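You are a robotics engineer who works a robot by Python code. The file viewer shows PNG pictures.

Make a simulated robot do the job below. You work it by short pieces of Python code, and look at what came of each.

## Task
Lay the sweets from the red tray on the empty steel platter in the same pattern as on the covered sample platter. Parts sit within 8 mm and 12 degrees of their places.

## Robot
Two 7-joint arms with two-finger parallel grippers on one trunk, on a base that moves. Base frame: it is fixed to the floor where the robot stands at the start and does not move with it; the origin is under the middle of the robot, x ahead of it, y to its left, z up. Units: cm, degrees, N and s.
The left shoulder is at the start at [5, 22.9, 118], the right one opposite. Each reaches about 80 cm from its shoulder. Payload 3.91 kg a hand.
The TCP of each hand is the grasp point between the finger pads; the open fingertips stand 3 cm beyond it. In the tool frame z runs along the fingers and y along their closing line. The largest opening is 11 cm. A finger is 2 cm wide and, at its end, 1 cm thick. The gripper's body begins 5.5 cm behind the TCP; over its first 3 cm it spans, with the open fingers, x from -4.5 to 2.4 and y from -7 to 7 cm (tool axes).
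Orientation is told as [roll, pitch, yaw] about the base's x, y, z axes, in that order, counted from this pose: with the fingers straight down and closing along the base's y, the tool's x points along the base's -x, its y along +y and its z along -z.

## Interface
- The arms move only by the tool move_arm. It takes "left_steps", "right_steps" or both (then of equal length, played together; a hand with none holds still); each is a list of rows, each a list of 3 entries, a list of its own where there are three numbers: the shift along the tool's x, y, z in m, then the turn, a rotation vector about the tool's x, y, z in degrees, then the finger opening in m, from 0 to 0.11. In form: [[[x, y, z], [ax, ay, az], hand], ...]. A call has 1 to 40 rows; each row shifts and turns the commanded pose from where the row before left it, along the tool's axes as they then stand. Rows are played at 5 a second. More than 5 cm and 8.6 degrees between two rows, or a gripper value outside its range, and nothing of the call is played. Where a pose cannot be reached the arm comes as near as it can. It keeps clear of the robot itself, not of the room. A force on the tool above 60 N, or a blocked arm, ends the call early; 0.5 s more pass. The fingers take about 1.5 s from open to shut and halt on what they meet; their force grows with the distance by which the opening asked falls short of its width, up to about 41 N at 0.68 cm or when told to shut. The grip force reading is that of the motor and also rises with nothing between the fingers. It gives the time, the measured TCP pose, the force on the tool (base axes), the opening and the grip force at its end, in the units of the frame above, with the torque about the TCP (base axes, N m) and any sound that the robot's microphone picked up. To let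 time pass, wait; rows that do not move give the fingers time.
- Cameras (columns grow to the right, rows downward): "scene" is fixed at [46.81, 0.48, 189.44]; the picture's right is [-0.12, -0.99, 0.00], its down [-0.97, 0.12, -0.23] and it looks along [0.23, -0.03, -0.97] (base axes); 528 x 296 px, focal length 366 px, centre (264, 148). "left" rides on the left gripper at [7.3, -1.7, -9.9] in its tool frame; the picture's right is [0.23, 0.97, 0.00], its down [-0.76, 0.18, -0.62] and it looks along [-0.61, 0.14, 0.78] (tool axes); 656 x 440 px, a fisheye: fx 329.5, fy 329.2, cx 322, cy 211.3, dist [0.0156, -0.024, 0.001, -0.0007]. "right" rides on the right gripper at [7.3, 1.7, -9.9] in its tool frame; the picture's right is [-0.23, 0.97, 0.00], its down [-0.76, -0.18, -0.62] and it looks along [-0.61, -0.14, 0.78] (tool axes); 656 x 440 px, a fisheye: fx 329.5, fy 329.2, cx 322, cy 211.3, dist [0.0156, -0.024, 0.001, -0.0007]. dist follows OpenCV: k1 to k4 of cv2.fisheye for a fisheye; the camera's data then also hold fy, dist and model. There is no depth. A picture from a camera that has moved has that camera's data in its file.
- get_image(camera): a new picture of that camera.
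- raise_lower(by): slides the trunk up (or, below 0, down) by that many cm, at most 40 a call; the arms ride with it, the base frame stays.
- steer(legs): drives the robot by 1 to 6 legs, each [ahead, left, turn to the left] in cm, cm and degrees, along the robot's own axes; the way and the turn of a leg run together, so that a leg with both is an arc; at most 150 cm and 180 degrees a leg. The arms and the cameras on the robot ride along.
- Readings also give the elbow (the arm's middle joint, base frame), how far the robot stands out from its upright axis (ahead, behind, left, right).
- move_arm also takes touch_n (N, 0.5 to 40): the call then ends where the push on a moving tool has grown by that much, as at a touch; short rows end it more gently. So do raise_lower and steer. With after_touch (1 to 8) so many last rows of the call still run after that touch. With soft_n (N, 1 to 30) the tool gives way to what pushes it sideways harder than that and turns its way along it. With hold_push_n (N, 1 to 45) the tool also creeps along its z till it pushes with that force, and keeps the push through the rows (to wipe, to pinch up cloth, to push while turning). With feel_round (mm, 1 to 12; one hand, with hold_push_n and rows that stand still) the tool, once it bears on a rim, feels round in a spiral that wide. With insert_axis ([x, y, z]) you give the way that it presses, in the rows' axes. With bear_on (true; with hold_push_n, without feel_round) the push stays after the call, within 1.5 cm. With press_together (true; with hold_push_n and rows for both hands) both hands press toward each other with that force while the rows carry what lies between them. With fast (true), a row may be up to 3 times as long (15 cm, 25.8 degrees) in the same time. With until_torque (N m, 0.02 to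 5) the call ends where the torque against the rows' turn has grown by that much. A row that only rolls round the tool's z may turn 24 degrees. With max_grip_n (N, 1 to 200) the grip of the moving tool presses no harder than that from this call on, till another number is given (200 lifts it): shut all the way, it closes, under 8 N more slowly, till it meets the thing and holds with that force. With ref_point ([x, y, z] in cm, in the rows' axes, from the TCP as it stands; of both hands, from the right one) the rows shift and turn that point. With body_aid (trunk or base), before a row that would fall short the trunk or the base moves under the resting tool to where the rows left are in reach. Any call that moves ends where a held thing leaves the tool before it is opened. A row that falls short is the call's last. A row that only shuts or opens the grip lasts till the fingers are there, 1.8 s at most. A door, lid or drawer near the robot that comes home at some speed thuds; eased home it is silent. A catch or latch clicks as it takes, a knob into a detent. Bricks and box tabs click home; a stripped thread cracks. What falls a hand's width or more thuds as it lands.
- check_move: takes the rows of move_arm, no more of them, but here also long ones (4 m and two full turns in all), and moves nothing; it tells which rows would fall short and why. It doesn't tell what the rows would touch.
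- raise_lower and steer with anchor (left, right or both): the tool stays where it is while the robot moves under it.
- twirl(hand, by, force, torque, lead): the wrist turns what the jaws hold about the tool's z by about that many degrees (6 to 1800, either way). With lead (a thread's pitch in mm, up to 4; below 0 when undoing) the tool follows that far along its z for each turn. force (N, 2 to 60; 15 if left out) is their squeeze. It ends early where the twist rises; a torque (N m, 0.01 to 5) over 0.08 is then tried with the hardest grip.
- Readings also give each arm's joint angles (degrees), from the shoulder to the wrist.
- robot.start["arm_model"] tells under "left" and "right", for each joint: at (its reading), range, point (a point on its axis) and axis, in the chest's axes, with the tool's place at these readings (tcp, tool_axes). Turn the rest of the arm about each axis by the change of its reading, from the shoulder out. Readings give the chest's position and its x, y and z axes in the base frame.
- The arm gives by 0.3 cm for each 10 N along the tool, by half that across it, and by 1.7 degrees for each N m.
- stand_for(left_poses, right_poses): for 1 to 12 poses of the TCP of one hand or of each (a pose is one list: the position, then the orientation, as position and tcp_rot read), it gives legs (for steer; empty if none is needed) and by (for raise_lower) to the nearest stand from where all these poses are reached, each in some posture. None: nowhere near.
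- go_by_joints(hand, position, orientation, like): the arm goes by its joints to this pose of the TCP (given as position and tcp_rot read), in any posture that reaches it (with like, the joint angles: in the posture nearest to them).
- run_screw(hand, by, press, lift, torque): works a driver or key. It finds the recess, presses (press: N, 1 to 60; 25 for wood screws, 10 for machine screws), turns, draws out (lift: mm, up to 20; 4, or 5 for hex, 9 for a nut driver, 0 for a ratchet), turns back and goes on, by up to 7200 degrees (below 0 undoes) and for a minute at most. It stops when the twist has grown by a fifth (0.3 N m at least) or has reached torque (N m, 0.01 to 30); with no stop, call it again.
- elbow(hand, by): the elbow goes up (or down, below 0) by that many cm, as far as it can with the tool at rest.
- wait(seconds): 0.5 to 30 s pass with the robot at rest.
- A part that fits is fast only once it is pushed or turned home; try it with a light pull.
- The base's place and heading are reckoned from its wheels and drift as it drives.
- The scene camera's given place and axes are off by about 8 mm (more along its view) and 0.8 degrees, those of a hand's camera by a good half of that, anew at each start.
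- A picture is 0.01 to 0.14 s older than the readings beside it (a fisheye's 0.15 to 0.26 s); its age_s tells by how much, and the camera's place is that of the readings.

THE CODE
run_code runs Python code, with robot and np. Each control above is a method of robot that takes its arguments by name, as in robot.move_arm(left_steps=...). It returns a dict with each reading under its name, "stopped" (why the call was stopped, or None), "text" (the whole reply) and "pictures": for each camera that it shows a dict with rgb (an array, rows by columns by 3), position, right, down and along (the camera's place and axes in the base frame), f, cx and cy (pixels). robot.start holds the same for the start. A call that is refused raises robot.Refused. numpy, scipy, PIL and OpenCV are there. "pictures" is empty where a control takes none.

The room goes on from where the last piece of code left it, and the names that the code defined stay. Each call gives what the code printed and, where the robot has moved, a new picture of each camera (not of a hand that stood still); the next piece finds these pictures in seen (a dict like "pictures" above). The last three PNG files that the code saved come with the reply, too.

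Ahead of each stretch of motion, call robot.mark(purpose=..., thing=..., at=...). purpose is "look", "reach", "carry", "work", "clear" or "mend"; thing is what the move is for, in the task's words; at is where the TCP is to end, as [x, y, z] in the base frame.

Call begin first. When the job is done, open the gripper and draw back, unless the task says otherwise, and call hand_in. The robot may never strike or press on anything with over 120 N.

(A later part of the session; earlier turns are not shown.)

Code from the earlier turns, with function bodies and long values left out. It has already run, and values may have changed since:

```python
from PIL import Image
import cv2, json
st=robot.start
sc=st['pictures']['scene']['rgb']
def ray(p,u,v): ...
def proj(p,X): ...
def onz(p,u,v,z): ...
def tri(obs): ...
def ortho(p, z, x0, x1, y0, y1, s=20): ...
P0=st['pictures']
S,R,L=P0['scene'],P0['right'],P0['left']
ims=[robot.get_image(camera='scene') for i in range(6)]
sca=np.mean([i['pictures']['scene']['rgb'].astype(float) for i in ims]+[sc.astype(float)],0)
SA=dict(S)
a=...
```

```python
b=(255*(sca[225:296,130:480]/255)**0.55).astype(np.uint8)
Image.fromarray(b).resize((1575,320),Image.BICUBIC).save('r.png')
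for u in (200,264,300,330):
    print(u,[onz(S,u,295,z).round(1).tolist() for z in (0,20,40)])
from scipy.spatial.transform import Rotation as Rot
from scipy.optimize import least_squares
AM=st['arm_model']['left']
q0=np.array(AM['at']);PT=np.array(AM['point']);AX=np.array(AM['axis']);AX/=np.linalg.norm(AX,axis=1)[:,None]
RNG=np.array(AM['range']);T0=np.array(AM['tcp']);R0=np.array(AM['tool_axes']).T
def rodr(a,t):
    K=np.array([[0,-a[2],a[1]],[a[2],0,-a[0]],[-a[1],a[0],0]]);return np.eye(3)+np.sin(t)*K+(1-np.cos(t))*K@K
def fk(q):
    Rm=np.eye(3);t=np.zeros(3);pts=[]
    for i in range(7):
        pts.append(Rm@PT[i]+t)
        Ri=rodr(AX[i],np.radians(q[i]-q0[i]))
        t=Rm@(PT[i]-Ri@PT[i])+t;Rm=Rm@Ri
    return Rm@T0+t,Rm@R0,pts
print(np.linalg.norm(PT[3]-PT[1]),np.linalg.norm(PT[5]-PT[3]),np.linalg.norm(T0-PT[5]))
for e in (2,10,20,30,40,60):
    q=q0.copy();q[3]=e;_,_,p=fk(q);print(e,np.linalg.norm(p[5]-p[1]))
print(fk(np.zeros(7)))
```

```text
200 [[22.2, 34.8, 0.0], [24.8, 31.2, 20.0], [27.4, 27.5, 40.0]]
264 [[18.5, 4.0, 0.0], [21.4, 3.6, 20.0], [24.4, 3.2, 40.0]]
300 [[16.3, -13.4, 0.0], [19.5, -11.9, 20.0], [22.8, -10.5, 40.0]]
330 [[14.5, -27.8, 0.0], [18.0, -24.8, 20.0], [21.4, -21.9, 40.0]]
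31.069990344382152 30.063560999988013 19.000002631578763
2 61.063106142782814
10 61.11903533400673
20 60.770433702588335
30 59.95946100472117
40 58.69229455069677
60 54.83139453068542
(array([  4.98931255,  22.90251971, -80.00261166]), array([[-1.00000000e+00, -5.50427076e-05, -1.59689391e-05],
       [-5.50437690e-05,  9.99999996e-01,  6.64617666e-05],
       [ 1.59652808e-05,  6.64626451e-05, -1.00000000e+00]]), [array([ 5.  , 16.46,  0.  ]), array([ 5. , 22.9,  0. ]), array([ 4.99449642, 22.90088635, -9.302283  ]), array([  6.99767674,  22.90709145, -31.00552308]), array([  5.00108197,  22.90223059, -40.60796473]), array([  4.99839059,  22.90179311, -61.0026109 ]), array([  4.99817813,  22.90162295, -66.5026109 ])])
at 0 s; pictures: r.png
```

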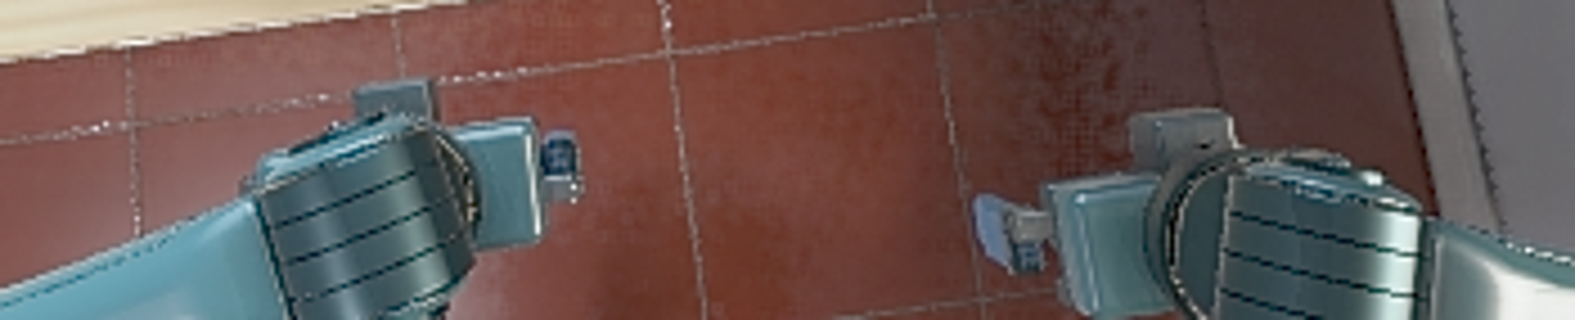

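```python
from scipy.ndimage import map_coordinates
def rz(a):
    a=np.radians(a);return np.array([[np.cos(a),-np.sin(a),0],[np.sin(a),np.cos(a),0],[0,0,1.]])
def poly(kind,a):
    if kind=='S': return np.array([[1,1],[-1,1],[-1,-1],[1,-1]])*a/2
    if kind=='D':
        l=a*np.cos(np.pi/8);s=a*np.sin(np.pi/8);return np.array([[l,0],[0,s],[-l,0],[0,-s]])
    t=np.arange(16)*np.pi/8;return np.stack([np.cos(t),np.sin(t)],1)*a/2
def o2w(u,v): return np.array([105-v/16,40-u/16,88.5])
def ang(u0,v0,u1,v1): d=o2w(u1,v1)-o2w(u0,v0);return np.degrees(np.arctan2(d[1],d[0]))
raw={'S0':((652,331),ang(621,297,686,300)),'S1':((1223,336),ang(1186,309,1251,302)),'S2':((920,414),ang(881,394,942,374)),'S3':((1243,437),ang(1222,398,1280,418)),
'S4':((701,482),ang(688,441,742,469)),'S5':((798,528),ang(758,515,817,489)),'S6':((906,736),ang(865,722,922,698)),'S7':((741,777),ang(703,754,764,740)),
'D0':((775,321),ang(720,344,830,299)),'D1':((961,316),ang(904,313,1018,321)),'D2':((1137,393),ang(1131,452,1142,336)),'D3':((957,534),ang(939,588,976,480)),
'D4':((1177,532),ang(1123,515,1231,548)),'D5':((1051,663),ang(1057,720,1044,607)),'D6':((1230,686),ang(1193,729,1266,644)),'D7':((742,663),ang(689,685,796,642)),
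'O0':((624,573),0),'O1':((1053,552),0),'O2':((1288,563),0),'O3':((1202,793),0),'B0':((1029,414),0)}
PC={k:np.array([*o2w(*c)[:2],a]) for k,(c,a) in raw.items()}
# rough scene correction from hand stereo
for k,v in PC.items(): print(k,v.round(1))
def corr_cam(p,c):
    # c: shift (cm) and turn (deg) in the camera's own axes
    A=np.stack([p['right'],p['down'],p['along']],1)
    U,_,Vt=np.linalg.svd(A);A=U@Vt
    q=dict(p);q['position']=p['position']+A@c[:3]
    B=A@Rot.from_rotvec(np.radians(c[3:6])).as_matrix()
    q['right'],q['down'],q['along']=B[:,0],B[:,1],B[:,2];return q
# point bundle
obs={'O3':[(388.3,186.6),(251.3,205.5),(12.3,116)],'O2':[(396.6,134.6),(252,275.5),(12,187)],'O1':[(345.3,138.3),(337.6,266),None],'O0':[(252.6,154.2),None,(220,231)],
'S6a':[tuple(proj(S,o2w(947,752))),(190+716/4-.4,120+328/4-.4),(343/4-.4,90+222/4-.4)],
'S6b':[tuple(proj(S,o2w(922,698))),(190+777/4-.4,120+397/4-.4),(393/4-.4,90+309/4-.4)],
'D5':[tuple(proj(S,o2w(1044,607))),(190+596/4-.4,120+538/4-.4),(260/4-.4,90+402/4-.4)],
'D6':[tuple(proj(S,o2w(1266,644))),(190+238/4-.4,120+550/4-.4),(29/4-.4,90+304/4-.4)],
'D7':[tuple(proj(S,o2w(796,642))),(190+988/4-.4,120+431/4-.4),None],
'D7b':[tuple(proj(S,o2w(689,685))),None,(772/4-.4,90+398/4-.4)],
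'smpO':[(45.9,197.6),None,(490+62.2-.4,220+48.2-.4)],
'tcorner':[tuple(proj(S,o2w(592,825))),(515,145),(246,130)]}
ks=list(obs)
def res(x):
    cs=[corr_cam(c,x[6*i:6*i+6]) for i,c in enumerate((S,R,L))];r=[]
    for j,k in enumerate(ks):
        X=x[18+3*j:21+3*j]
        for c,o in zip(cs,obs[k]):
            if o is not None: r+=list((proj(c,X)-o)/0.6)
    r+=list(x[:18]/np.array([.8,.8,1.5,.8,.8,.8]+[.4,.4,.4,.45,.45,.45]*2))
    zs=x[20::3];r+=list((zs[4:10]-zs[4:10].mean())/0.05)+list((zs[:4]-zs[:4].mean())/0.05)
    return np.array(r)
x0=np.concatenate([np.zeros(18)]+[onz(S,*obs[k][0],88.5) for k in ks])
s=least_squares(res,x0);print(s.x[:18].reshape(3,6).round(2),np.sqrt(np.mean(s.fun**2)))
print(dict(zip(ks,s.x[18:].reshape(-1,3).round(1).tolist())))
cS,cR,cL=s.x[:18].reshape(3,6);S1=corr_cam(SA,cS)
zt=s.x[20::3][4:10].mean();print(zt)
for k in PC:
    X=onz(S1,*proj(S,[*PC[k][:2],88.5]),zt);PC[k][:2]=X[:2];print(k,PC[k].round(1))
print('platter',onz(S1,*proj(S,o2w(263,203)),zt-0.5))
```

```text
S0 [ 84.3  -0.8 -92.6]
S1 [ 84.  -36.4 -83.9]
S2 [ 79.1 -17.5 -71.8]
S3 [  77.7  -37.7 -109. ]
S4 [  74.9   -3.8 -117.4]
S5 [ 72.   -9.9 -66.2]
S6 [ 59.  -16.6 -67.2]
S7 [ 56.4  -6.3 -77.1]
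D0 [ 84.9  -8.4 -67.8]
D1 [ 85.2 -20.1 -94. ]
D2 [ 80.4 -31.1  -5.4]
D3 [ 71.6 -19.8 -18.9]
D4 [  71.8  -33.6 -107. ]
D5 [ 63.6 -25.7   6.6]
D6 [ 62.1 -36.9 -40.7]
D7 [ 63.6  -6.4 -68.1]
O0 [69.2  1.   0. ]
O1 [ 70.5 -25.8   0. ]
O2 [ 69.8 -40.5   0. ]
O3 [ 55.4 -35.1   0. ]
B0 [ 79.1 -24.3   0. ]
[[-0.02  0.48 -1.25 -0.8   0.54  0.42]
 [ 0.09 -0.11 -0.26  0.13  0.19 -0.23]
 [-0.24  0.12  0.35  0.07  0.31  0.19]] 0.5322350524701146
{'O3': [52.9, -36.2, 88.4], 'O2': [67.4, -41.7, 88.4], 'O1': [68.2, -26.7, 88.4], 'O0': [67.1, 0.3, 88.4], 'S6a': [55.7, -19.9, 89.1], 'S6b': [59.1, -18.2, 89.1], 'D5': [64.6, -26.0, 89.1], 'D6': [62.2, -40.0, 89.1], 'D7': [62.6, -10.3, 89.1], 'D7b': [60.0, -3.6, 89.1], 'smpO': [61.9, 57.1, 90.7], 'tcorner': [51.2, 2.4, 87.5]}
89.09718577515122
S0 [ 82.1  -1.5 -92.6]
S1 [ 81.5 -37.3 -83.9]
S2 [ 76.8 -18.3 -71.8]
S3 [  75.2  -38.5 -109. ]
S4 [  72.6   -4.5 -117.4]
S5 [ 69.7 -10.6 -66.2]
S6 [ 56.6 -17.3 -67.2]
S7 [ 54.2  -6.9 -77.1]
D0 [ 82.6  -9.2 -67.8]
D1 [ 82.8 -20.9 -94. ]
D2 [ 78.  -31.9  -5.4]
D3 [ 69.3 -20.6 -18.9]
D4 [  69.3  -34.4 -107. ]
D5 [ 61.1 -26.4   6.6]
D6 [ 59.6 -37.7 -40.7]
D7 [ 61.3  -7.  -68.1]
O0 [67.   0.3  0. ]
O1 [ 68.1 -26.6   0. ]
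O2 [ 67.3 -41.3   0. ]
O3 [ 52.9 -35.9   0. ]
B0 [ 76.7 -25.1   0. ]
platter [90.37986715 22.73740886 88.59718578]
at 0 s; pictures: none, as the robot has not moved
```

```python
RT0=np.diag([-1.,1,-1])
def Rof(rpy): return Rot.from_euler('xyz',rpy,degrees=True).as_matrix()@RT0
def rows_between(p0,Ra,p1,Rb,g,n=1):
    rv=Rot.from_matrix(Ra.T@Rb).as_rotvec();rows=[];Rc=Ra
    for i in range(n):
        rows.append([list(Rc.T@(p1-p0)/n/100),list(np.degrees(rv/n)),g]);Rc=Rc@Rot.from_rotvec(rv/n).as_matrix()
    return rows
def test(stand,zc,X,yaw,via=None):
    bx,by,h=stand
    rel=rz(-h)@(np.array(X)-[bx,by,0]);rel[2]+=118-zc
    p=np.array(st['left_position']);Ra=Rof(st['left_tcp_rot']);rows=[]
    v=np.array([35,45,rel[2]+4]);Rv=Rof([0,0,(yaw-h)/2])
    rows+=rows_between(p,Ra,v,Rv,.05,2)+rows_between(v,Rv,rel,Rof([0,0,yaw-h]),.05,2)
    return robot.check_move(left_steps=rows)['text']
stand=(18,4,-72)
for zc in (113,122,128):
    for yaw in (-77,13,-167,103):
        print(zc,yaw,test(stand,zc,[54.2,-6.9,91.5],yaw)[:400].replace('\n',' | '))
```

```text
113 -77 left hand would fall short: row 4 (row 4: joint 4 at its end (1 is at the shoulder); short by 4.5 cm and 1.0 degrees; the last pose is in reach with the trunk moved by -20.0 cm; with body_aid the robot looks for a place from which the rows are in reach)
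113 13 left hand would fall short: row 4 (row 4: joint 4 at its end (1 is at the shoulder); short by 4.5 cm and 9.0 degrees; the last pose is in reach with the trunk moved by -20.0 cm; with body_aid the robot looks for a place from which the rows are in reach)
113 -167 left hand would fall short: row 2, 3, 4 (row 2: joint 7 at its end (1 is at the shoulder); short by 10.8 cm and 14.0 degrees; the last pose is in reach with the trunk moved by -20.0 cm; with body_aid the robot looks for a place from which the rows are in reach)
113 103 left hand would fall short: row 4 (row 4: joint 4 at its end (1 is at the shoulder); short by 4.5 cm and 20.0 degrees; the last pose is in reach with the trunk moved by -20.0 cm; with body_aid the robot looks for a place from which the rows are in reach)
122 -77 left hand would fall short: row 4 (row 4: joint 4 at its end (1 is at the shoulder); short by 1.3 cm and 0.0 degrees; the last pose is in reach with the trunk moved by 5.0 cm; with body_aid the robot looks for a place from which the rows are in reach)
122 13 left hand would fall short: row 4 (row 4: joint 4 at its end (1 is at the shoulder); short by 1.3 cm and 2.0 degrees; the last pose is in reach with the trunk moved by 5.0 cm; with body_aid the robot looks for a place from which the rows are in reach)
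122 -167 left hand would fall short: row 2, 3, 4 (row 2: joint 7 at its end (1 is at the shoulder); short by 12.2 cm and 14.0 degrees; the last pose is in reach with the trunk moved by 5.0 cm; with body_aid the robot looks for a place from which the rows are in reach)
122 103 left hand would fall short: row 4 (row 4: joint 4 at its end (1 is at the shoulder); short by 1.4 cm and 5.0 degrees; the last pose is in reach with the trunk moved by 5.0 cm; with body_aid the robot looks for a place from which the rows are in reach)
128 -77 every row is in reach
128 13 every row is in reach
128 -167 left hand would fall short: row 2, 3, 4 (row 2: joint 7 at its end (1 is at the shoulder); short by 13.0 cm and 14.0 degrees; another posture of the arm reaches the last pose; with body_aid the robot looks for a place from which the rows are in reach)
128 103 every row is in reach
at 0 s; pictures: scene
```

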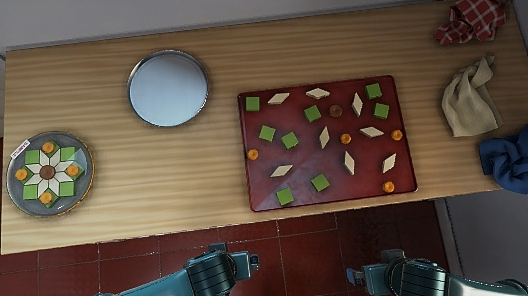

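```python
def testpath(stand,zc,wps):
    bx,by,h=stand
    p=np.array(st['left_position']);Ra=Rof(st['left_tcp_rot']);rows=[];yw=0
    for X,yaw in wps:
        rel=rz(-h)@(np.array(X)-[bx,by,0]);rel[2]+=118-zc
        n=2
        for i in range(n):
            pm=p+(rel-p)/(n-i);ym=yw+(yaw-h-yw)/(n-i)
            rows+=rows_between(p,Rof([0,0,yw]),pm,Rof([0,0,ym]),.05);p,yw=pm,ym
    return robot.check_move(left_steps=rows)['text'][:500].replace('\n',' | ')
for stand in [(18,0,-72),(18.5,-1,-65)]:
    print(stand, np.array(stand[:2])+(rz(stand[2])@[5,22.9,0])[:2])
    print(testpath(stand,126,[([62,-25,105],20),([61,-26,91.5],60),([94,24,93],100),([61.3,-7,92],130),([92,26,93],200)]))
    print(testpath(stand,126,[([62,-25,105],20),([54.2,-7,91.5],103),([56,-7,95],103),([83,22,93],135),([78,-32,92],60),([92,26,93],40)]))
    print(testpath(stand,114,[([62,-25,105],20),([81.5,-37.3,91.5],96),([97.4,22.7,93],135),([67,-41,92],90),([97.4,22.7,96],90)]))
```

```text
(18, 0, -72) [41.3242792   2.32120659]
every row is in reach
left hand would fall short: row 4, 5, 6, 7 (row 4: joint 4 at its end (1 is at the shoulder); short by 2.5 cm and 8.0 degrees; another posture of the arm reaches the last pose; with body_aid the robot looks for a place from which the rows are in reach)
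every row is in reach
(18.5, -1, -65) [41.36753963  4.14641926]
every row is in reach
left hand would fall short: row 5, 6 (row 5: joint 4 at its end (1 is at the shoulder); short by 0.9 cm and 0.0 degrees; another posture of the arm reaches the last pose; with body_aid the robot looks for a place from which the rows are in reach)
every row is in reach
at 0 s; pictures: scene
```

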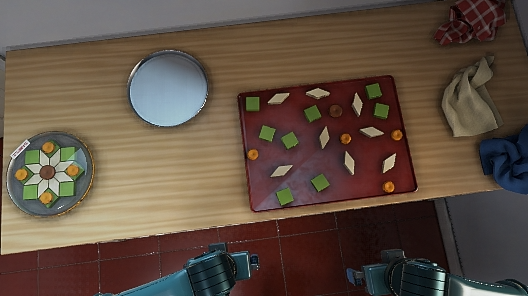

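```python
th=np.radians(-70);V=np.array([[np.sin(th)/th,-(1-np.cos(th))/th],[(1-np.cos(th))/th,np.sin(th)/th]])
leg=np.linalg.solve(V,[14.5,2.9]);print(leg)
e=np.array([14.5,2.9,0])+rz(-70)@np.array([40.7,9.1,113])
robot.mark(purpose='reach',thing='sweets on the red tray',at=e.round(1).tolist())
r=robot.steer(legs=[[float(leg[0]),float(leg[1]),-70]]);print(r['text'])
```

```text
[10.87837741 11.38752327]
clock: 3.5
left_position: [37.24, -31.72, 112.98]
left_tcp_rot: [0.1, -0.1, -69.5]
left_ft_force: [-0.7, -0.5, 0.4]
left_torque: [0.03, 0.02, -0.02]
left_grip_width: 11.02
left_finger_force: 0.1
left_joint angles: [100.7, 30.2, -77.0, 104.1, -76.1, 105.3, -103.1]
left_elbow: [59.98, -14.09, 123.26]
right_position: [6.11, -37.78, 115.03]
right_tcp_rot: [0.0, -0.1, -69.5]
right_ft_force: [-0.2, -0.2, 0.3]
right_torque: [0.0, 0.01, 0.01]
right_grip_width: 11.01
right_finger_force: 0.1
right_joint angles: [95.0, 53.7, -62.9, 119.3, -70.8, 115.2, -109.3]
right_elbow: [-20.56, -36.57, 120.63]
trunk travel left (down, up): [-40.0, 10.3]
robot x, y, heading: [14.17, 3.13, -69.3]
stands out: [45.1, 29.5, 43.0, 53.7]
chest position: [14.49, 3.17, 118.02]
chest axes: [[0.3507, -0.9365, 0.0002], [0.9365, 0.3507, -0.0003], [0.0002, 0.0003, 1.0]]
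at 3 s; pictures: scene, right, left
```

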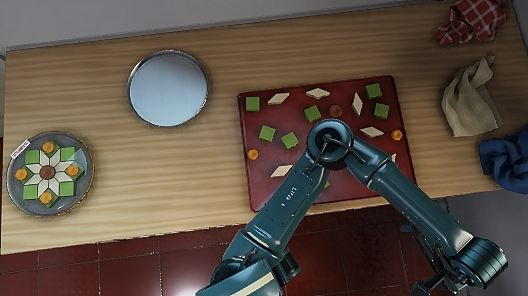

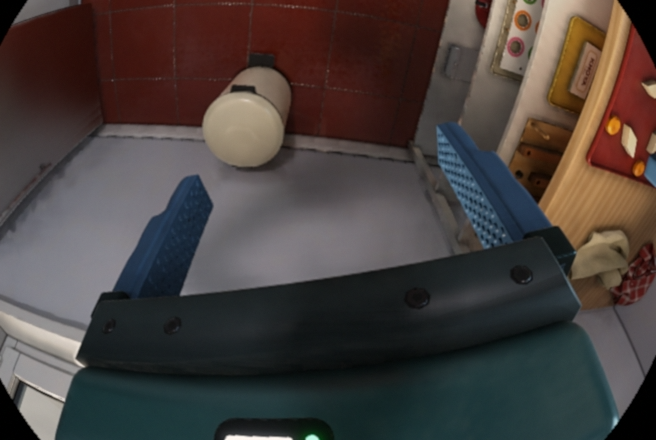

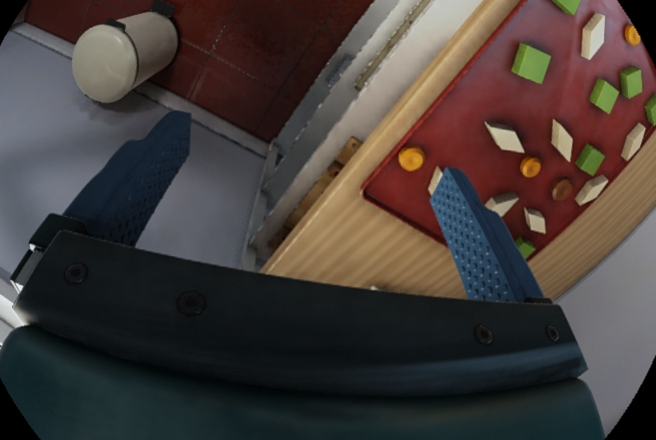

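```python
P1=dict(seen)
b=(255*(seen['scene']['rgb'][195:296,130:400]/255)**0.55).astype(np.uint8)
Image.fromarray(b).resize((1620,606),Image.BICUBIC).save('r.png')
L1=corr_cam(seen['left'],cL)
Image.fromarray(ortho(L1,zt,45,105,-50,40,16)).save('l.png')
for u,v in [(290,253),(299,268),(293,278),(285,255)]:
    print(u,v,[onz(S1,u,v,z).round(1).tolist() for z in (5,20,40,100)])
```

```text
290 253 [[32.9, -11.9, 5.0], [34.0, -10.9, 20.0], [35.4, -9.5, 40.0], [39.7, -5.5, 100.0]]
299 268 [[25.5, -15.2, 5.0], [27.1, -13.9, 20.0], [29.3, -12.2, 40.0], [36.0, -7.1, 100.0]]
293 278 [[21.3, -11.6, 5.0], [23.3, -10.6, 20.0], [26.0, -9.3, 40.0], [34.0, -5.4, 100.0]]
285 255 [[32.3, -9.3, 5.0], [33.4, -8.5, 20.0], [34.9, -7.4, 40.0], [39.4, -4.2, 100.0]]
at 3 s; pictures: r.png, l.png
```

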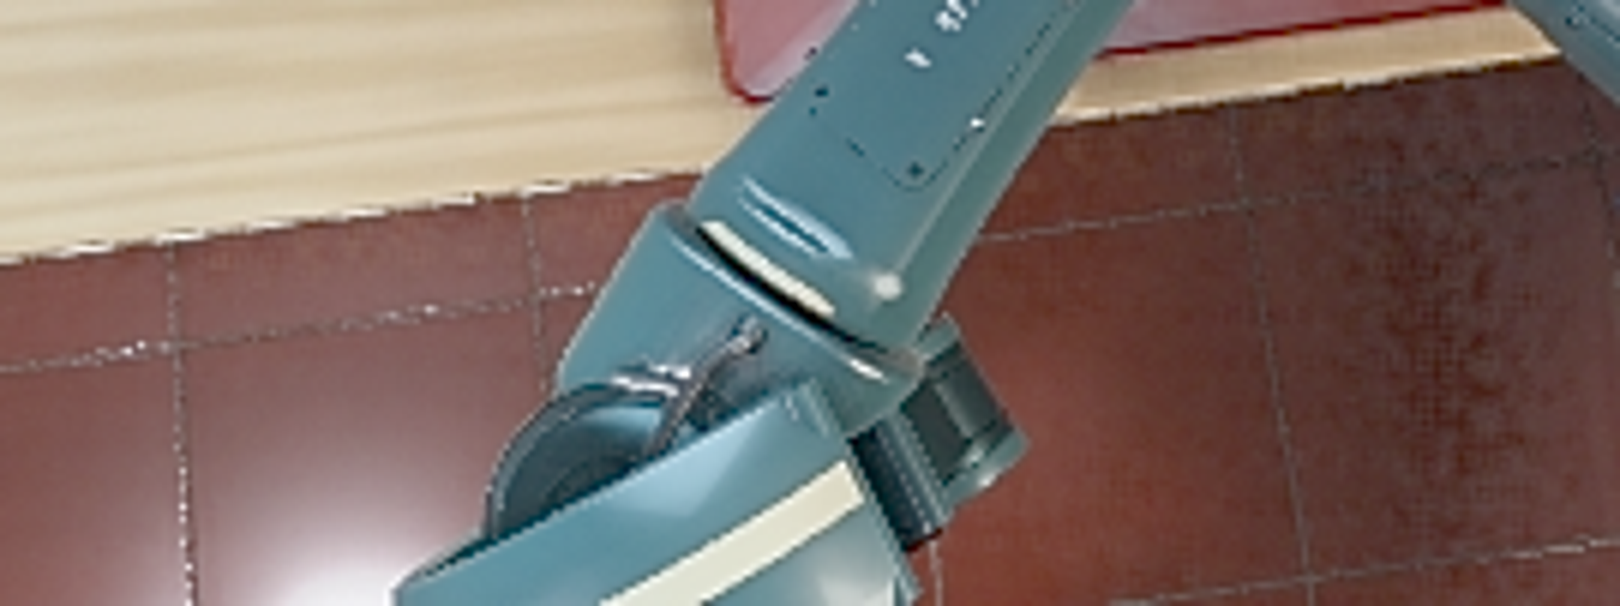

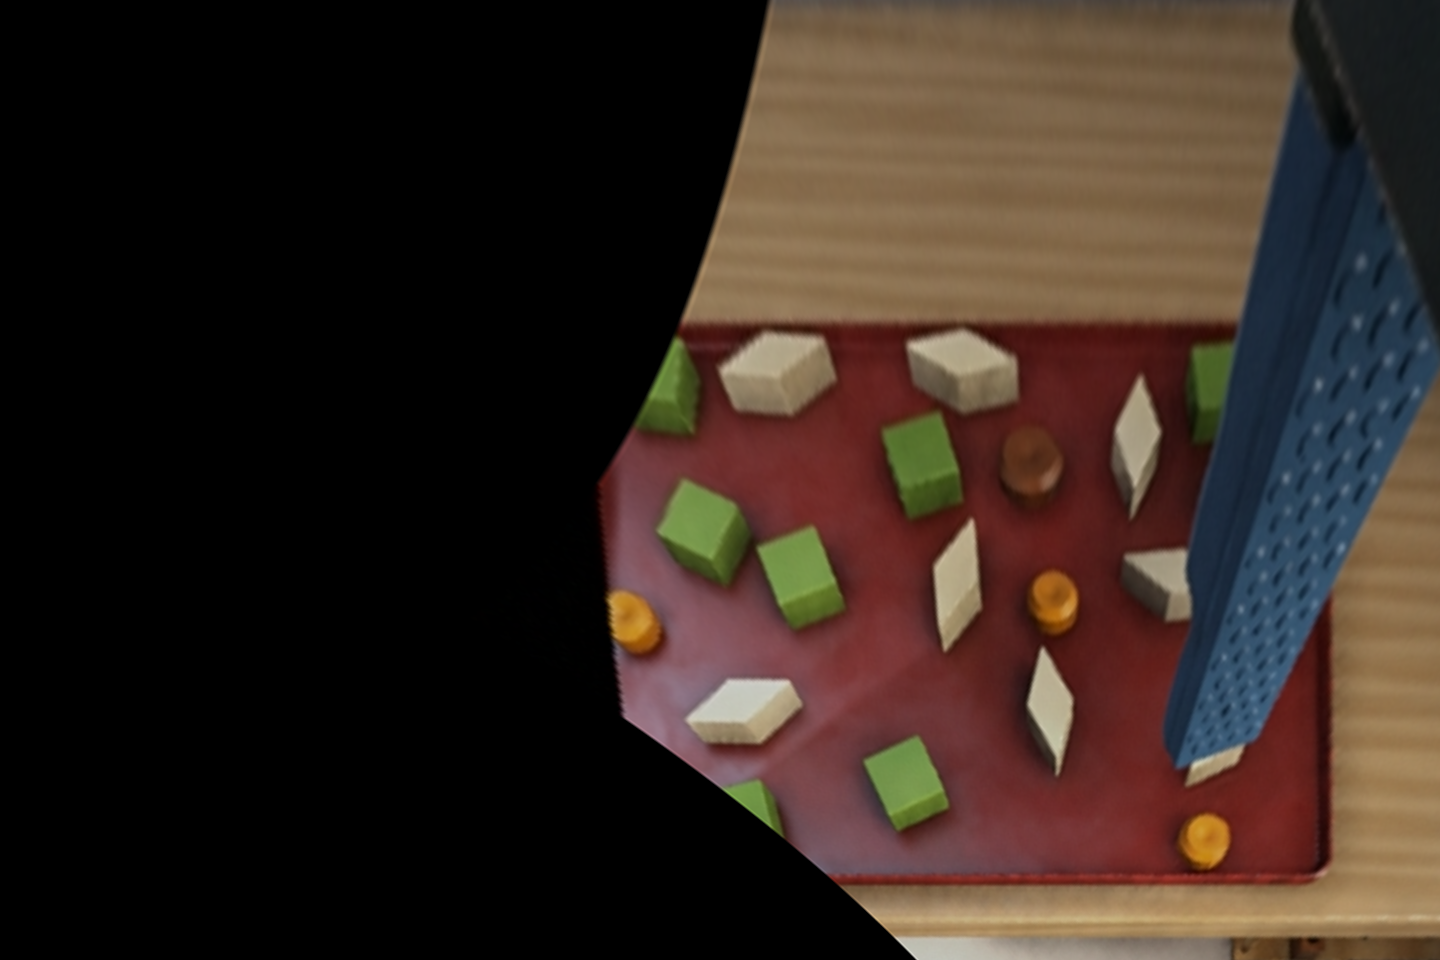

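```python
robot.mark(purpose='reach',thing='sweets on the red tray',at=[41.8,-31.5,113])
r=robot.steer(legs=[[1.43,4.38,0]]);print(r['text'])
rd=r
def toolpose(r): return np.array(r['left_position']),Rof(r['left_tcp_rot'])
def draw(p,lines,box,sc_=4,name='l.png',gamma=0.7):
    u0,v0,u1,v1=box
    im=(255*(p['rgb'][v0:v1,u0:u1]/255)**gamma).astype(np.uint8)
    im=cv2.resize(im,None,fx=sc_,fy=sc_,interpolation=cv2.INTER_CUBIC)
    for ln in lines:
        ln=np.asarray(ln,float)
        pts=np.concatenate([np.linspace(ln[i],ln[i+1],6) for i in range(len(ln)-1)])
        uv=(proj(p,pts)-[u0,v0]+OFF)*sc_-0.5
        cv2.polylines(im,[np.round(uv*16).astype(np.int32)],False,(255,0,255),1,cv2.LINE_AA,4)
    if name: Image.fromarray(im).save(name)
    return im
OFF=0.5
pL=r['pictures']['left'] if 'left' in r['pictures'] else robot.get_image(camera='left')['pictures']['left']
t,Rt=toolpose(r)
A=np.stack([pL['right'],pL['down'],pL['along']],1)
print(Rt.T@(pL['position']-t),Rt.T@A)
ls=[[t+Rt@np.array(v) for v in [(1,s*5.5,-3),(1,s*5.5,3),(-1,s*5.5,3),(-1,s*5.5,-3)]] for s in (1,-1)]
draw(pL,ls,(100,90,540,310),3)
```

```text
clock: 4.9
left_position: [41.95, -31.58, 112.9]
left_tcp_rot: [0.1, -0.1, -69.4]
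left_ft_force: [0.2, -0.1, 0.0]
left_torque: [-0.02, 0.0, -0.01]
left_grip_width: 11.02
left_finger_force: 0.1
left_joint angles: [100.7, 30.2, -77.0, 104.2, -76.1, 105.3, -103.1]
left_elbow: [64.97, -14.38, 123.79]
right_position: [10.79, -37.55, 115.01]
right_tcp_rot: [0.0, -0.1, -69.5]
right_ft_force: [0.4, -0.9, 0.0]
right_torque: [0.02, 0.03, 0.0]
right_grip_width: 11.01
right_finger_force: 0.1
right_joint angles: [95.0, 53.7, -62.9, 119.3, -70.8, 115.2, -109.3]
right_elbow: [-16.19, -36.39, 120.64]
trunk travel left (down, up): [-40.0, 10.3]
robot x, y, heading: [19.01, 3.12, -69.3]
stands out: [45.1, 29.5, 43.1, 53.6]
chest position: [19.0, 3.18, 118.0]
chest axes: [[0.351, -0.9364, 0.0], [0.9364, 0.351, -0.0004], [0.0003, 0.0002, 1.0]]
[  7.4908612   -1.79666409 -10.06624044] [[ 0.22614792 -0.76266916 -0.60596429]
 [ 0.97404948  0.17783046  0.13988099]
 [ 0.00100533 -0.62186041  0.78310413]]
at 5 s; pictures: scene, right, left, l.png
```

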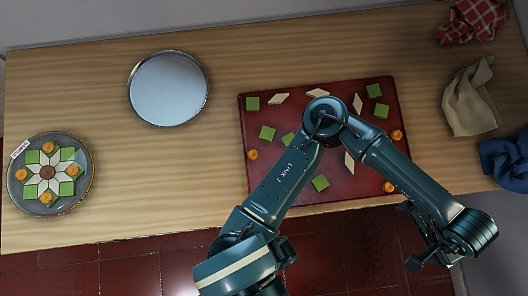

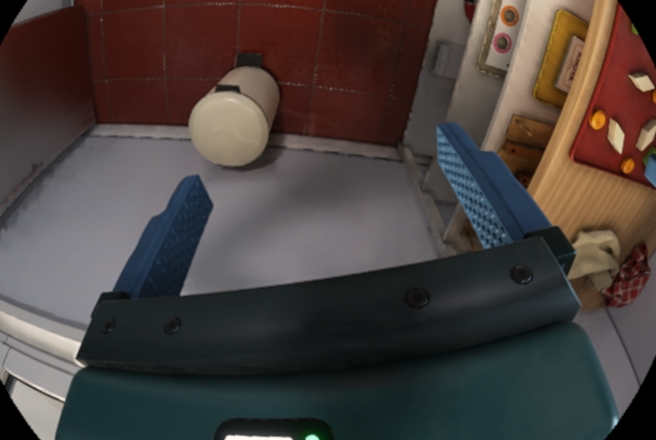

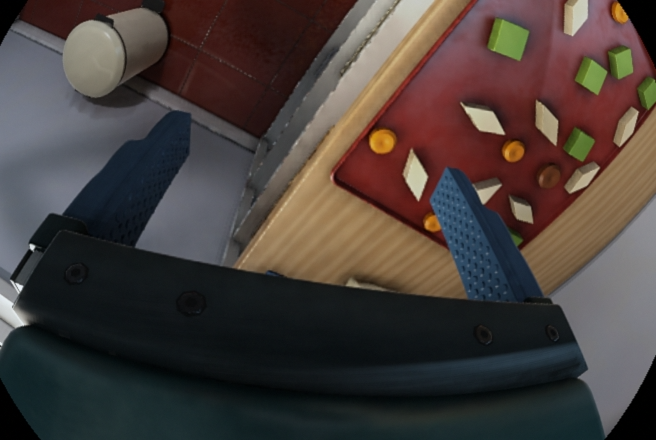

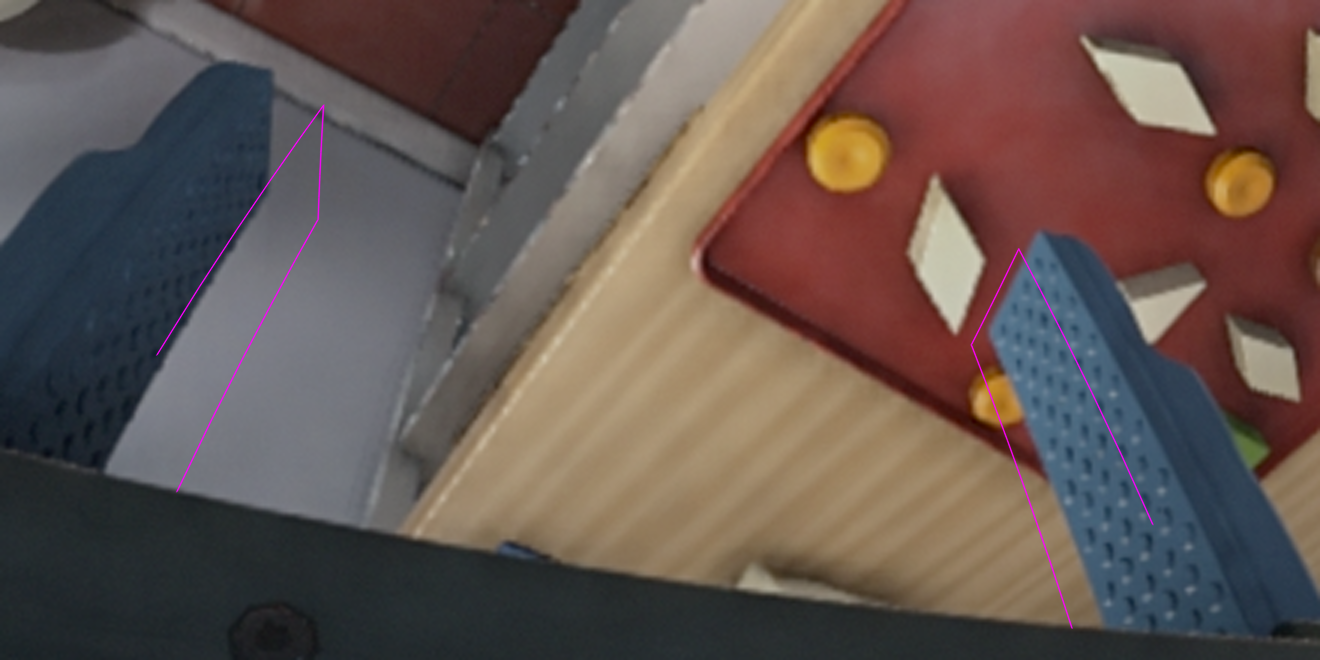

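```python
P2=dict(r['pictures']);r2=r
def toolcam(p,side='left'):
    q=dict(p);s=-1 if side=='left' else 1
    q['position']=np.array([7.3,1.7*s,-9.9])
    if side=='left':
        Rs=Rof(st['left_tcp_rot']);pp=P0['left']
    else:
        Rs=Rof(st['right_tcp_rot']);pp=P0['right']
    for k in ('right','down','along'): q[k]=RT0.T@pp[k]
    return q
TL=toolcam(pL);TR=toolcam(P2['right'],'right')
for nm,c,pts in [('L',TL,[(190.5,113.5,-5.5),(189.5,152,-5.5),(447.5,167.5,5.5),(430,200,5.5),(135,246,-5.5),(468,299,5.5),(178,110,-6.5)]),('R',TR,[(438,124.5,5.5),(438,160,5.5),(197,175.5,-5.5),(213,206,-5.5)])]:
    for u,v,y in pts:
        d=ray(c,u,v);tt=(y-c['position'][1])/d[1];print(nm,u,v,(c['position']+tt*d).round(2))
a=draw(pL,[],(90,100,200,260),6,None,0.5);b=draw(pL,[],(420,155,540,315),6,None,0.5)
Image.fromarray(np.hstack([a,b])).save('l.png')
for P,rr in ((P0,st),(P2,r2)):
    ch=np.array(rr['chest position']);CA=np.array(rr['chest axes']).T
    p,Rm,_=fk(np.array(rr['left_joint angles']));print('fk',(ch+CA@p).round(2),(ch+CA.T@p).round(2),rr['left_position'],P['left']['position'])
```

```text
Traceback (most recent call last):
  File "code13", line 12, in <module>
    TL=toolcam(pL);TR=toolcam(P2['right'],'right')
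                              ~~^^^^^^^^^
KeyError: 'right'
at 5 s; pictures: none, as the robot has not moved
```

```python
print(P2.keys(),seen.keys())
TL=toolcam(pL);TR=toolcam(P0['right'],'right')
for nm,c,pts in [('L',TL,[(190.5,113.5,-5.5),(189.5,152,-5.5),(447.5,167.5,5.5),(430,200,5.5),(135,246,-5.5),(468,299,5.5),(178,110,-6.5)]),('R',TR,[(438,124.5,5.5),(438,160,5.5),(197,175.5,-5.5),(213,206,-5.5)])]:
    for u,v,y in pts:
        d=ray(c,u,v);tt=(y-c['position'][1])/d[1];print(nm,u,v,(c['position']+tt*d).round(2))
a=draw(pL,[],(90,100,200,260),6,None,0.5);b=draw(pL,[],(420,155,540,315),6,None,0.5)
Image.fromarray(np.hstack([a,b])).save('l.png')
for P,rr in ((P0['left'],st),(pL,r2)):
    ch=np.array(rr['chest position']);CA=np.array(rr['chest axes']).T
    p,Rm,_=fk(np.array(rr['left_joint angles']));print('fk',(ch+CA@p).round(2),(ch+CA.T@p).round(2),rr['left_position'],P['position'])
```

```text
dict_keys([]) dict_keys(['scene', 'right', 'left'])
L 190.5 113.5 [ 2.14 -5.5   1.14]
L 189.5 152 [ 0.45 -5.5   1.15]
L 447.5 167.5 [1.52 5.5  2.41]
L 430 200 [-0.45  5.5   2.51]
L 135 246 [ 0.3  -5.5  -4.03]
L 468 299 [-0.45  5.5  -3.43]
L 178 110 [ 1.63 -6.5   2.38]
R 438 124.5 [0.63 5.5  3.41]
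R 438 160 [-1.46  5.5   3.72]
R 197 175.5 [ 1.25 -5.5   2.11]
R 213 206 [-0.55 -5.5   2.13]
fk [ 40.62   9.1  112.93] [ 40.62   9.1  112.93] [40.69, 9.1, 112.98] [ 33.43   7.47 122.91]
fk [ 41.86 -31.62 112.95] [ 24.64  44.44 112.97] [41.95, -31.58, 112.9] [ 37.61 -25.19 122.95]
at 5 s; pictures: l.png
```

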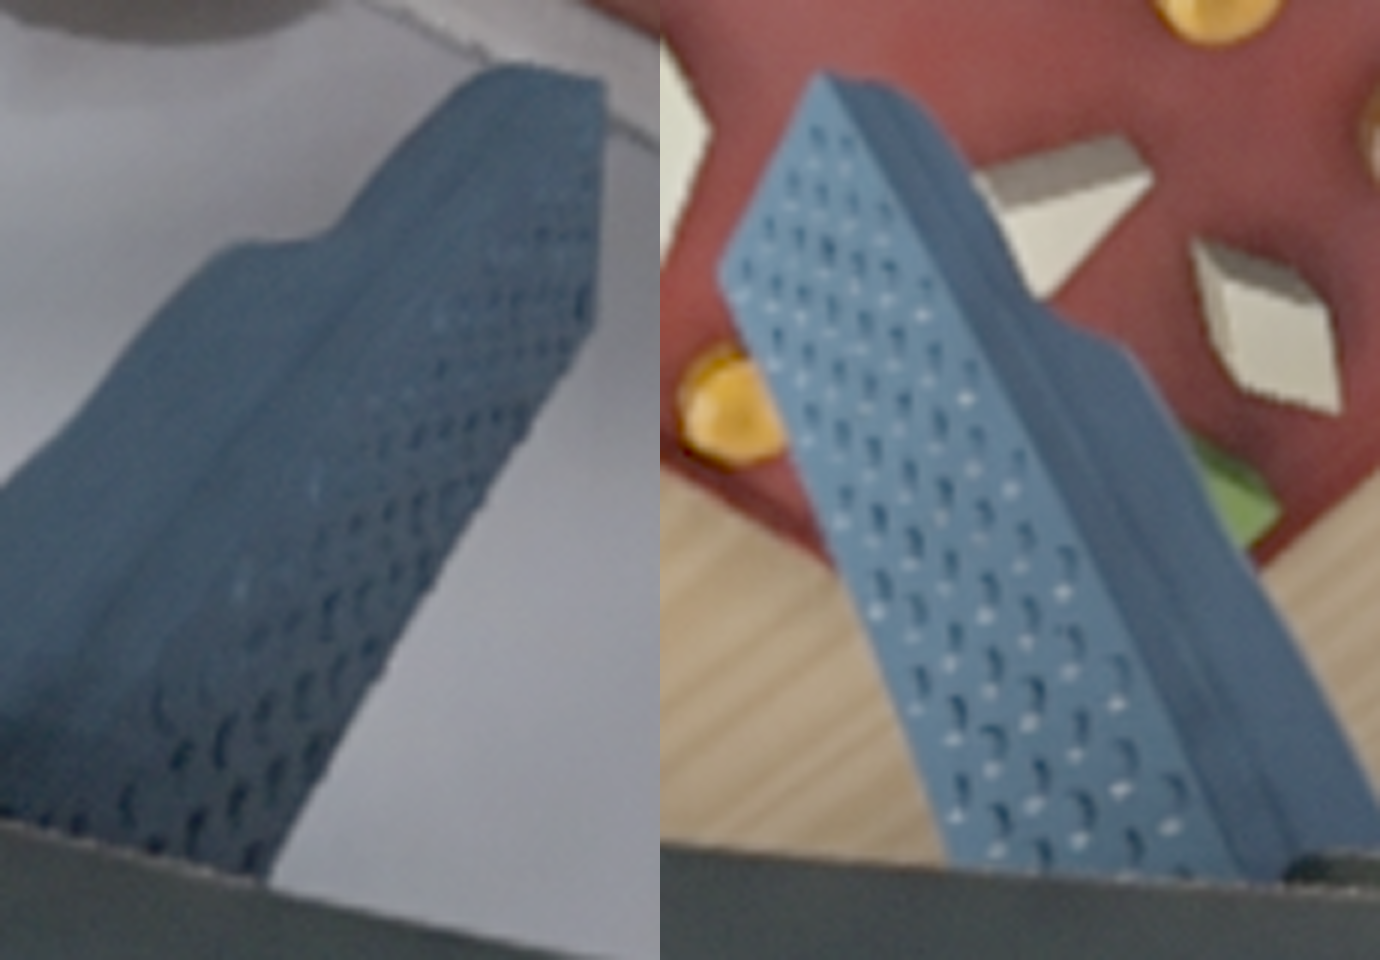

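```python
print(seen['left']['position'],seen['left']['right'],seen['left']['along'])
for i in range(3):
    g=robot.get_image(camera='left');p=g['pictures']['left'];print(p['position'],p['right'],p['along'],g['text'][:200])
print(pL['position'],pL['right'],pL['along'])
print(P1['left']['position'],P1['left']['right'])
print(r2['left_position'],r2['left_tcp_rot'],r2['chest position'])
```

```text
[ 37.61 -25.19 122.95] [8.322e-01 5.544e-01 3.000e-04] [ 0.3459 -0.5188 -0.7818]
[ 37.61 -25.19 122.95] [8.322e-01 5.544e-01 3.000e-04] [ 0.3459 -0.5188 -0.7818] taken
[ 37.61 -25.19 122.95] [8.322e-01 5.544e-01 3.000e-04] [ 0.3459 -0.5188 -0.7818] taken
[ 37.61 -25.19 122.95] [8.322e-01 5.544e-01 3.000e-04] [ 0.3459 -0.5188 -0.7818] taken
[ 37.61 -25.19 122.95] [8.322e-01 5.544e-01 3.000e-04] [ 0.3459 -0.5188 -0.7818]
[ 33.06 -25.35 122.99] [8.322e-01 5.546e-01 3.000e-04]
[41.95, -31.58, 112.9] [0.1, -0.1, -69.4] [19.0, 3.18, 118.0]
at 5 s; pictures: none, as the robot has not moved
```

```python
def fkpose(r):
    ch=np.array(r['chest position']);CA=np.array(r['chest axes']).T
    p,Rm,_=fk(np.array(r['left_joint angles']));return ch+CA@p,CA@Rm
cmd={'p':np.array([41.9,-31.55,112.95]),'R':Rof([0.0,0.0,-69.45]),'yaw':-69.45,'g':0.11}
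def smooth(x): x=np.clip(x,0,1);return x*x*(3-2*x)
def plan(wps,yaw1=None,g1=None,yspan=(0,1),gspan=(0,1),vmax=4.2,acc=1.3,rad=2.5,vend=0.25,v0=0.3,wmax=8.0):
    """polyline from cmd through wps with rounded corners; returns list of (p,yaw,g)"""
    pts=[cmd['p'].copy()]+[np.array(w,float) for w in wps]
    pts=[pts[0]]+[b for a,b in zip(pts[:-1],pts[1:]) if np.linalg.norm(b-a)>1e-4]
    y0=cmd['yaw'];yaw1=y0 if yaw1 is None else yaw1;g0=cmd['g'];g1=g0 if g1 is None else g1
    path=[pts[0]];marks=[0]
    for i in range(1,len(pts)):
        if i<len(pts)-1:
            a,b,c=pts[i-1],pts[i],pts[i+1];rr=rad[i-1] if isinstance(rad,(list,tuple)) else rad
            la,lc=np.linalg.norm(a-b),np.linalg.norm(c-b)
            ra=min(rr,la*(0.5 if i>1 else 0.9));rc=min(rr,lc*(0.5 if i<len(pts)-2 else 0.9))
            A_=b+(a-b)/la*ra;C_=b+(c-b)/lc*rc
            path+=list(np.linspace(path[-1],A_,60)[1:])
            ts=np.linspace(0,1,31)[1:,None];bz=(1-ts)**2*A_+2*ts*(1-ts)*b+ts**2*C_
            marks.append(len(path)+14);path+=list(bz)
        else:
            path+=list(np.linspace(path[-1],pts[i],60)[1:]);marks.append(len(path)-1)
    path=np.array(path);s=np.r_[0,np.cumsum(np.linalg.norm(np.diff(path,axis=0),axis=1))]
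    N=600;sg=np.linspace(0,s[-1],N);Pg=np.stack([np.interp(sg,s,path[:,k]) for k in range(3)],1)
    def sm(span):
        f=lambda m: np.interp(m,np.arange(len(marks)),s[marks])
        a,b=f(span[0]),f(span[1]);return np.clip((sg-a)/max(b-a,1e-6),0,1)
    if yspan==(0,1): yspan=(0,len(marks)-1)
    if gspan==(0,1): gspan=(0,len(marks)-1)
    fy=sm(yspan);fy=0.5*fy+0.5*smooth(fy);Y=y0+(yaw1-y0)*fy;G=g0+(g1-g0)*sm(gspan)
    ds=sg[1];dY=np.abs(np.gradient(Y,ds))
    T=np.gradient(Pg,ds,axis=0);kap=np.linalg.norm(np.gradient(T,ds,axis=0),axis=1)
    v=np.minimum(np.minimum(vmax,wmax/np.maximum(dY,1e-6)),np.sqrt(1.6*acc/np.maximum(kap,1e-6)))
    v[0]=min(v[0],v0);v[-1]=min(v[-1],vend)
    for i in range(1,N): v[i]=min(v[i],np.sqrt(v[i-1]**2+2*acc*ds))
    for i in range(N-2,-1,-1): v[i]=min(v[i],np.sqrt(v[i+1]**2+2*acc*0.7*ds))
    t=np.r_[0,np.cumsum(2*ds/(v[1:]+v[:-1]))];n=int(np.ceil(t[-1]));tt=np.linspace(0,t[-1],n+1)[1:]
    return [(np.array([np.interp(x,t,Pg[:,k]) for k in range(3)]),float(np.interp(x,t,Y)),float(np.interp(x,t,G))) for x in tt]
def torows(seq):
    p,Rc=cmd['p'],cmd['R'];rows=[]
    for q,y,g in seq:
        Rn=Rof([0,0,y])
        rows.append([[float(x) for x in Rc.T@(q-p)/100],[float(x) for x in np.degrees(Rot.from_matrix(Rc.T@Rn).as_rotvec())],float(np.clip(g,0,0.11))]);p,Rc=q,Rn
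    return rows
LOG=[]
def run(seq,check=True,**kw):
    global rd
    rows=torows(seq)
    if check:
        c=robot.check_move(left_steps=rows)['text']
        if 'every row is in reach' not in c: raise RuntimeError(c)
    rd=robot.move_arm(left_steps=rows,**kw)
    q,y,g=seq[-1];cmd.update(p=q.copy(),R=Rof([0,0,y]),yaw=y,g=g)
    pf,Rf=fkpose(rd)
    print('rows',len(rows),'t',rd['clock'],'cmd',q.round(2),round(y,1),'| read',rd['left_position'],rd['left_tcp_rot'],'fk',pf.round(2),'| w',rd['left_grip_width'],'f',rd['left_finger_force'],'F',rd['left_ft_force'],'chest z',rd['chest position'][2])
    if rd['stopped']: print('STOPPED',rd['stopped'])
    if 'sound' in rd['text'] or 'heard' in rd['text']: print(rd['text'])
    return rd
VIEWS=[]
def snap(r=None):
    r=r or rd
    p=robot.get_image(camera='left')['pictures']['left']
    v=dict(pic=p,r=r,cmd=dict(cmd),w=r['left_grip_width']);VIEWS.append(v);return v
VIEWS.append(dict(pic=pL,r=r2,cmd=dict(cmd),w=11.02))
seq=plan([[56,-27.5,108],[60.8,-26.6,102]],yaw1=29.1,g1=0.06,rad=6)
robot.mark(purpose='reach',thing='white diamond sweet',at=[61.1,-26.4,91])
run(seq);print(rd['text']);v=snap()
```

```text
rows 15 t 8.5 cmd [ 60.8 -26.6 102. ] 29.1 | read [60.65, -26.54, 102.04] [0.3, 0.2, 29.3] fk [ 60.77 -26.62 101.96] | w 5.95 f 0.0 F [-0.5, 0.2, -0.2] chest z 117.95
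clock: 8.5
left_position: [60.65, -26.54, 102.04]
left_tcp_rot: [0.3, 0.2, 29.3]
left_ft_force: [-0.5, 0.2, -0.2]
left_torque: [0.03, -0.02, -0.01]
left_grip_width: 5.95
left_finger_force: 0.0
left_joint angles: [98.4, 62.4, -94.7, 110.0, -85.1, 91.4, -33.7]
left_elbow: [72.92, 0.96, 120.16]
right_position: [10.77, -37.57, 115.01]
right_tcp_rot: [0.0, -0.1, -69.5]
right_ft_force: [0.5, -0.1, -0.7]
right_torque: [0.02, 0.01, 0.0]
right_grip_width: 11.01
right_finger_force: 0.1
right_joint angles: [94.9, 53.7, -62.9, 119.3, -70.8, 115.1, -109.3]
right_elbow: [-16.34, -36.39, 120.69]
left joints allow a turn about the tool's z of: [130.0, -200.0]
trunk travel left (down, up): [-40.0, 10.3]
robot x, y, heading: [19.04, 3.12, -69.4]
stands out: [48.6, 29.5, 55.8, 53.7]
chest position: [18.99, 3.23, 117.95]
chest axes: [[0.351, -0.9364, 0.0], [0.9364, 0.351, 0.0], [0.0, 0.0, 1.0]]
at 8 s; pictures: scene, left
```

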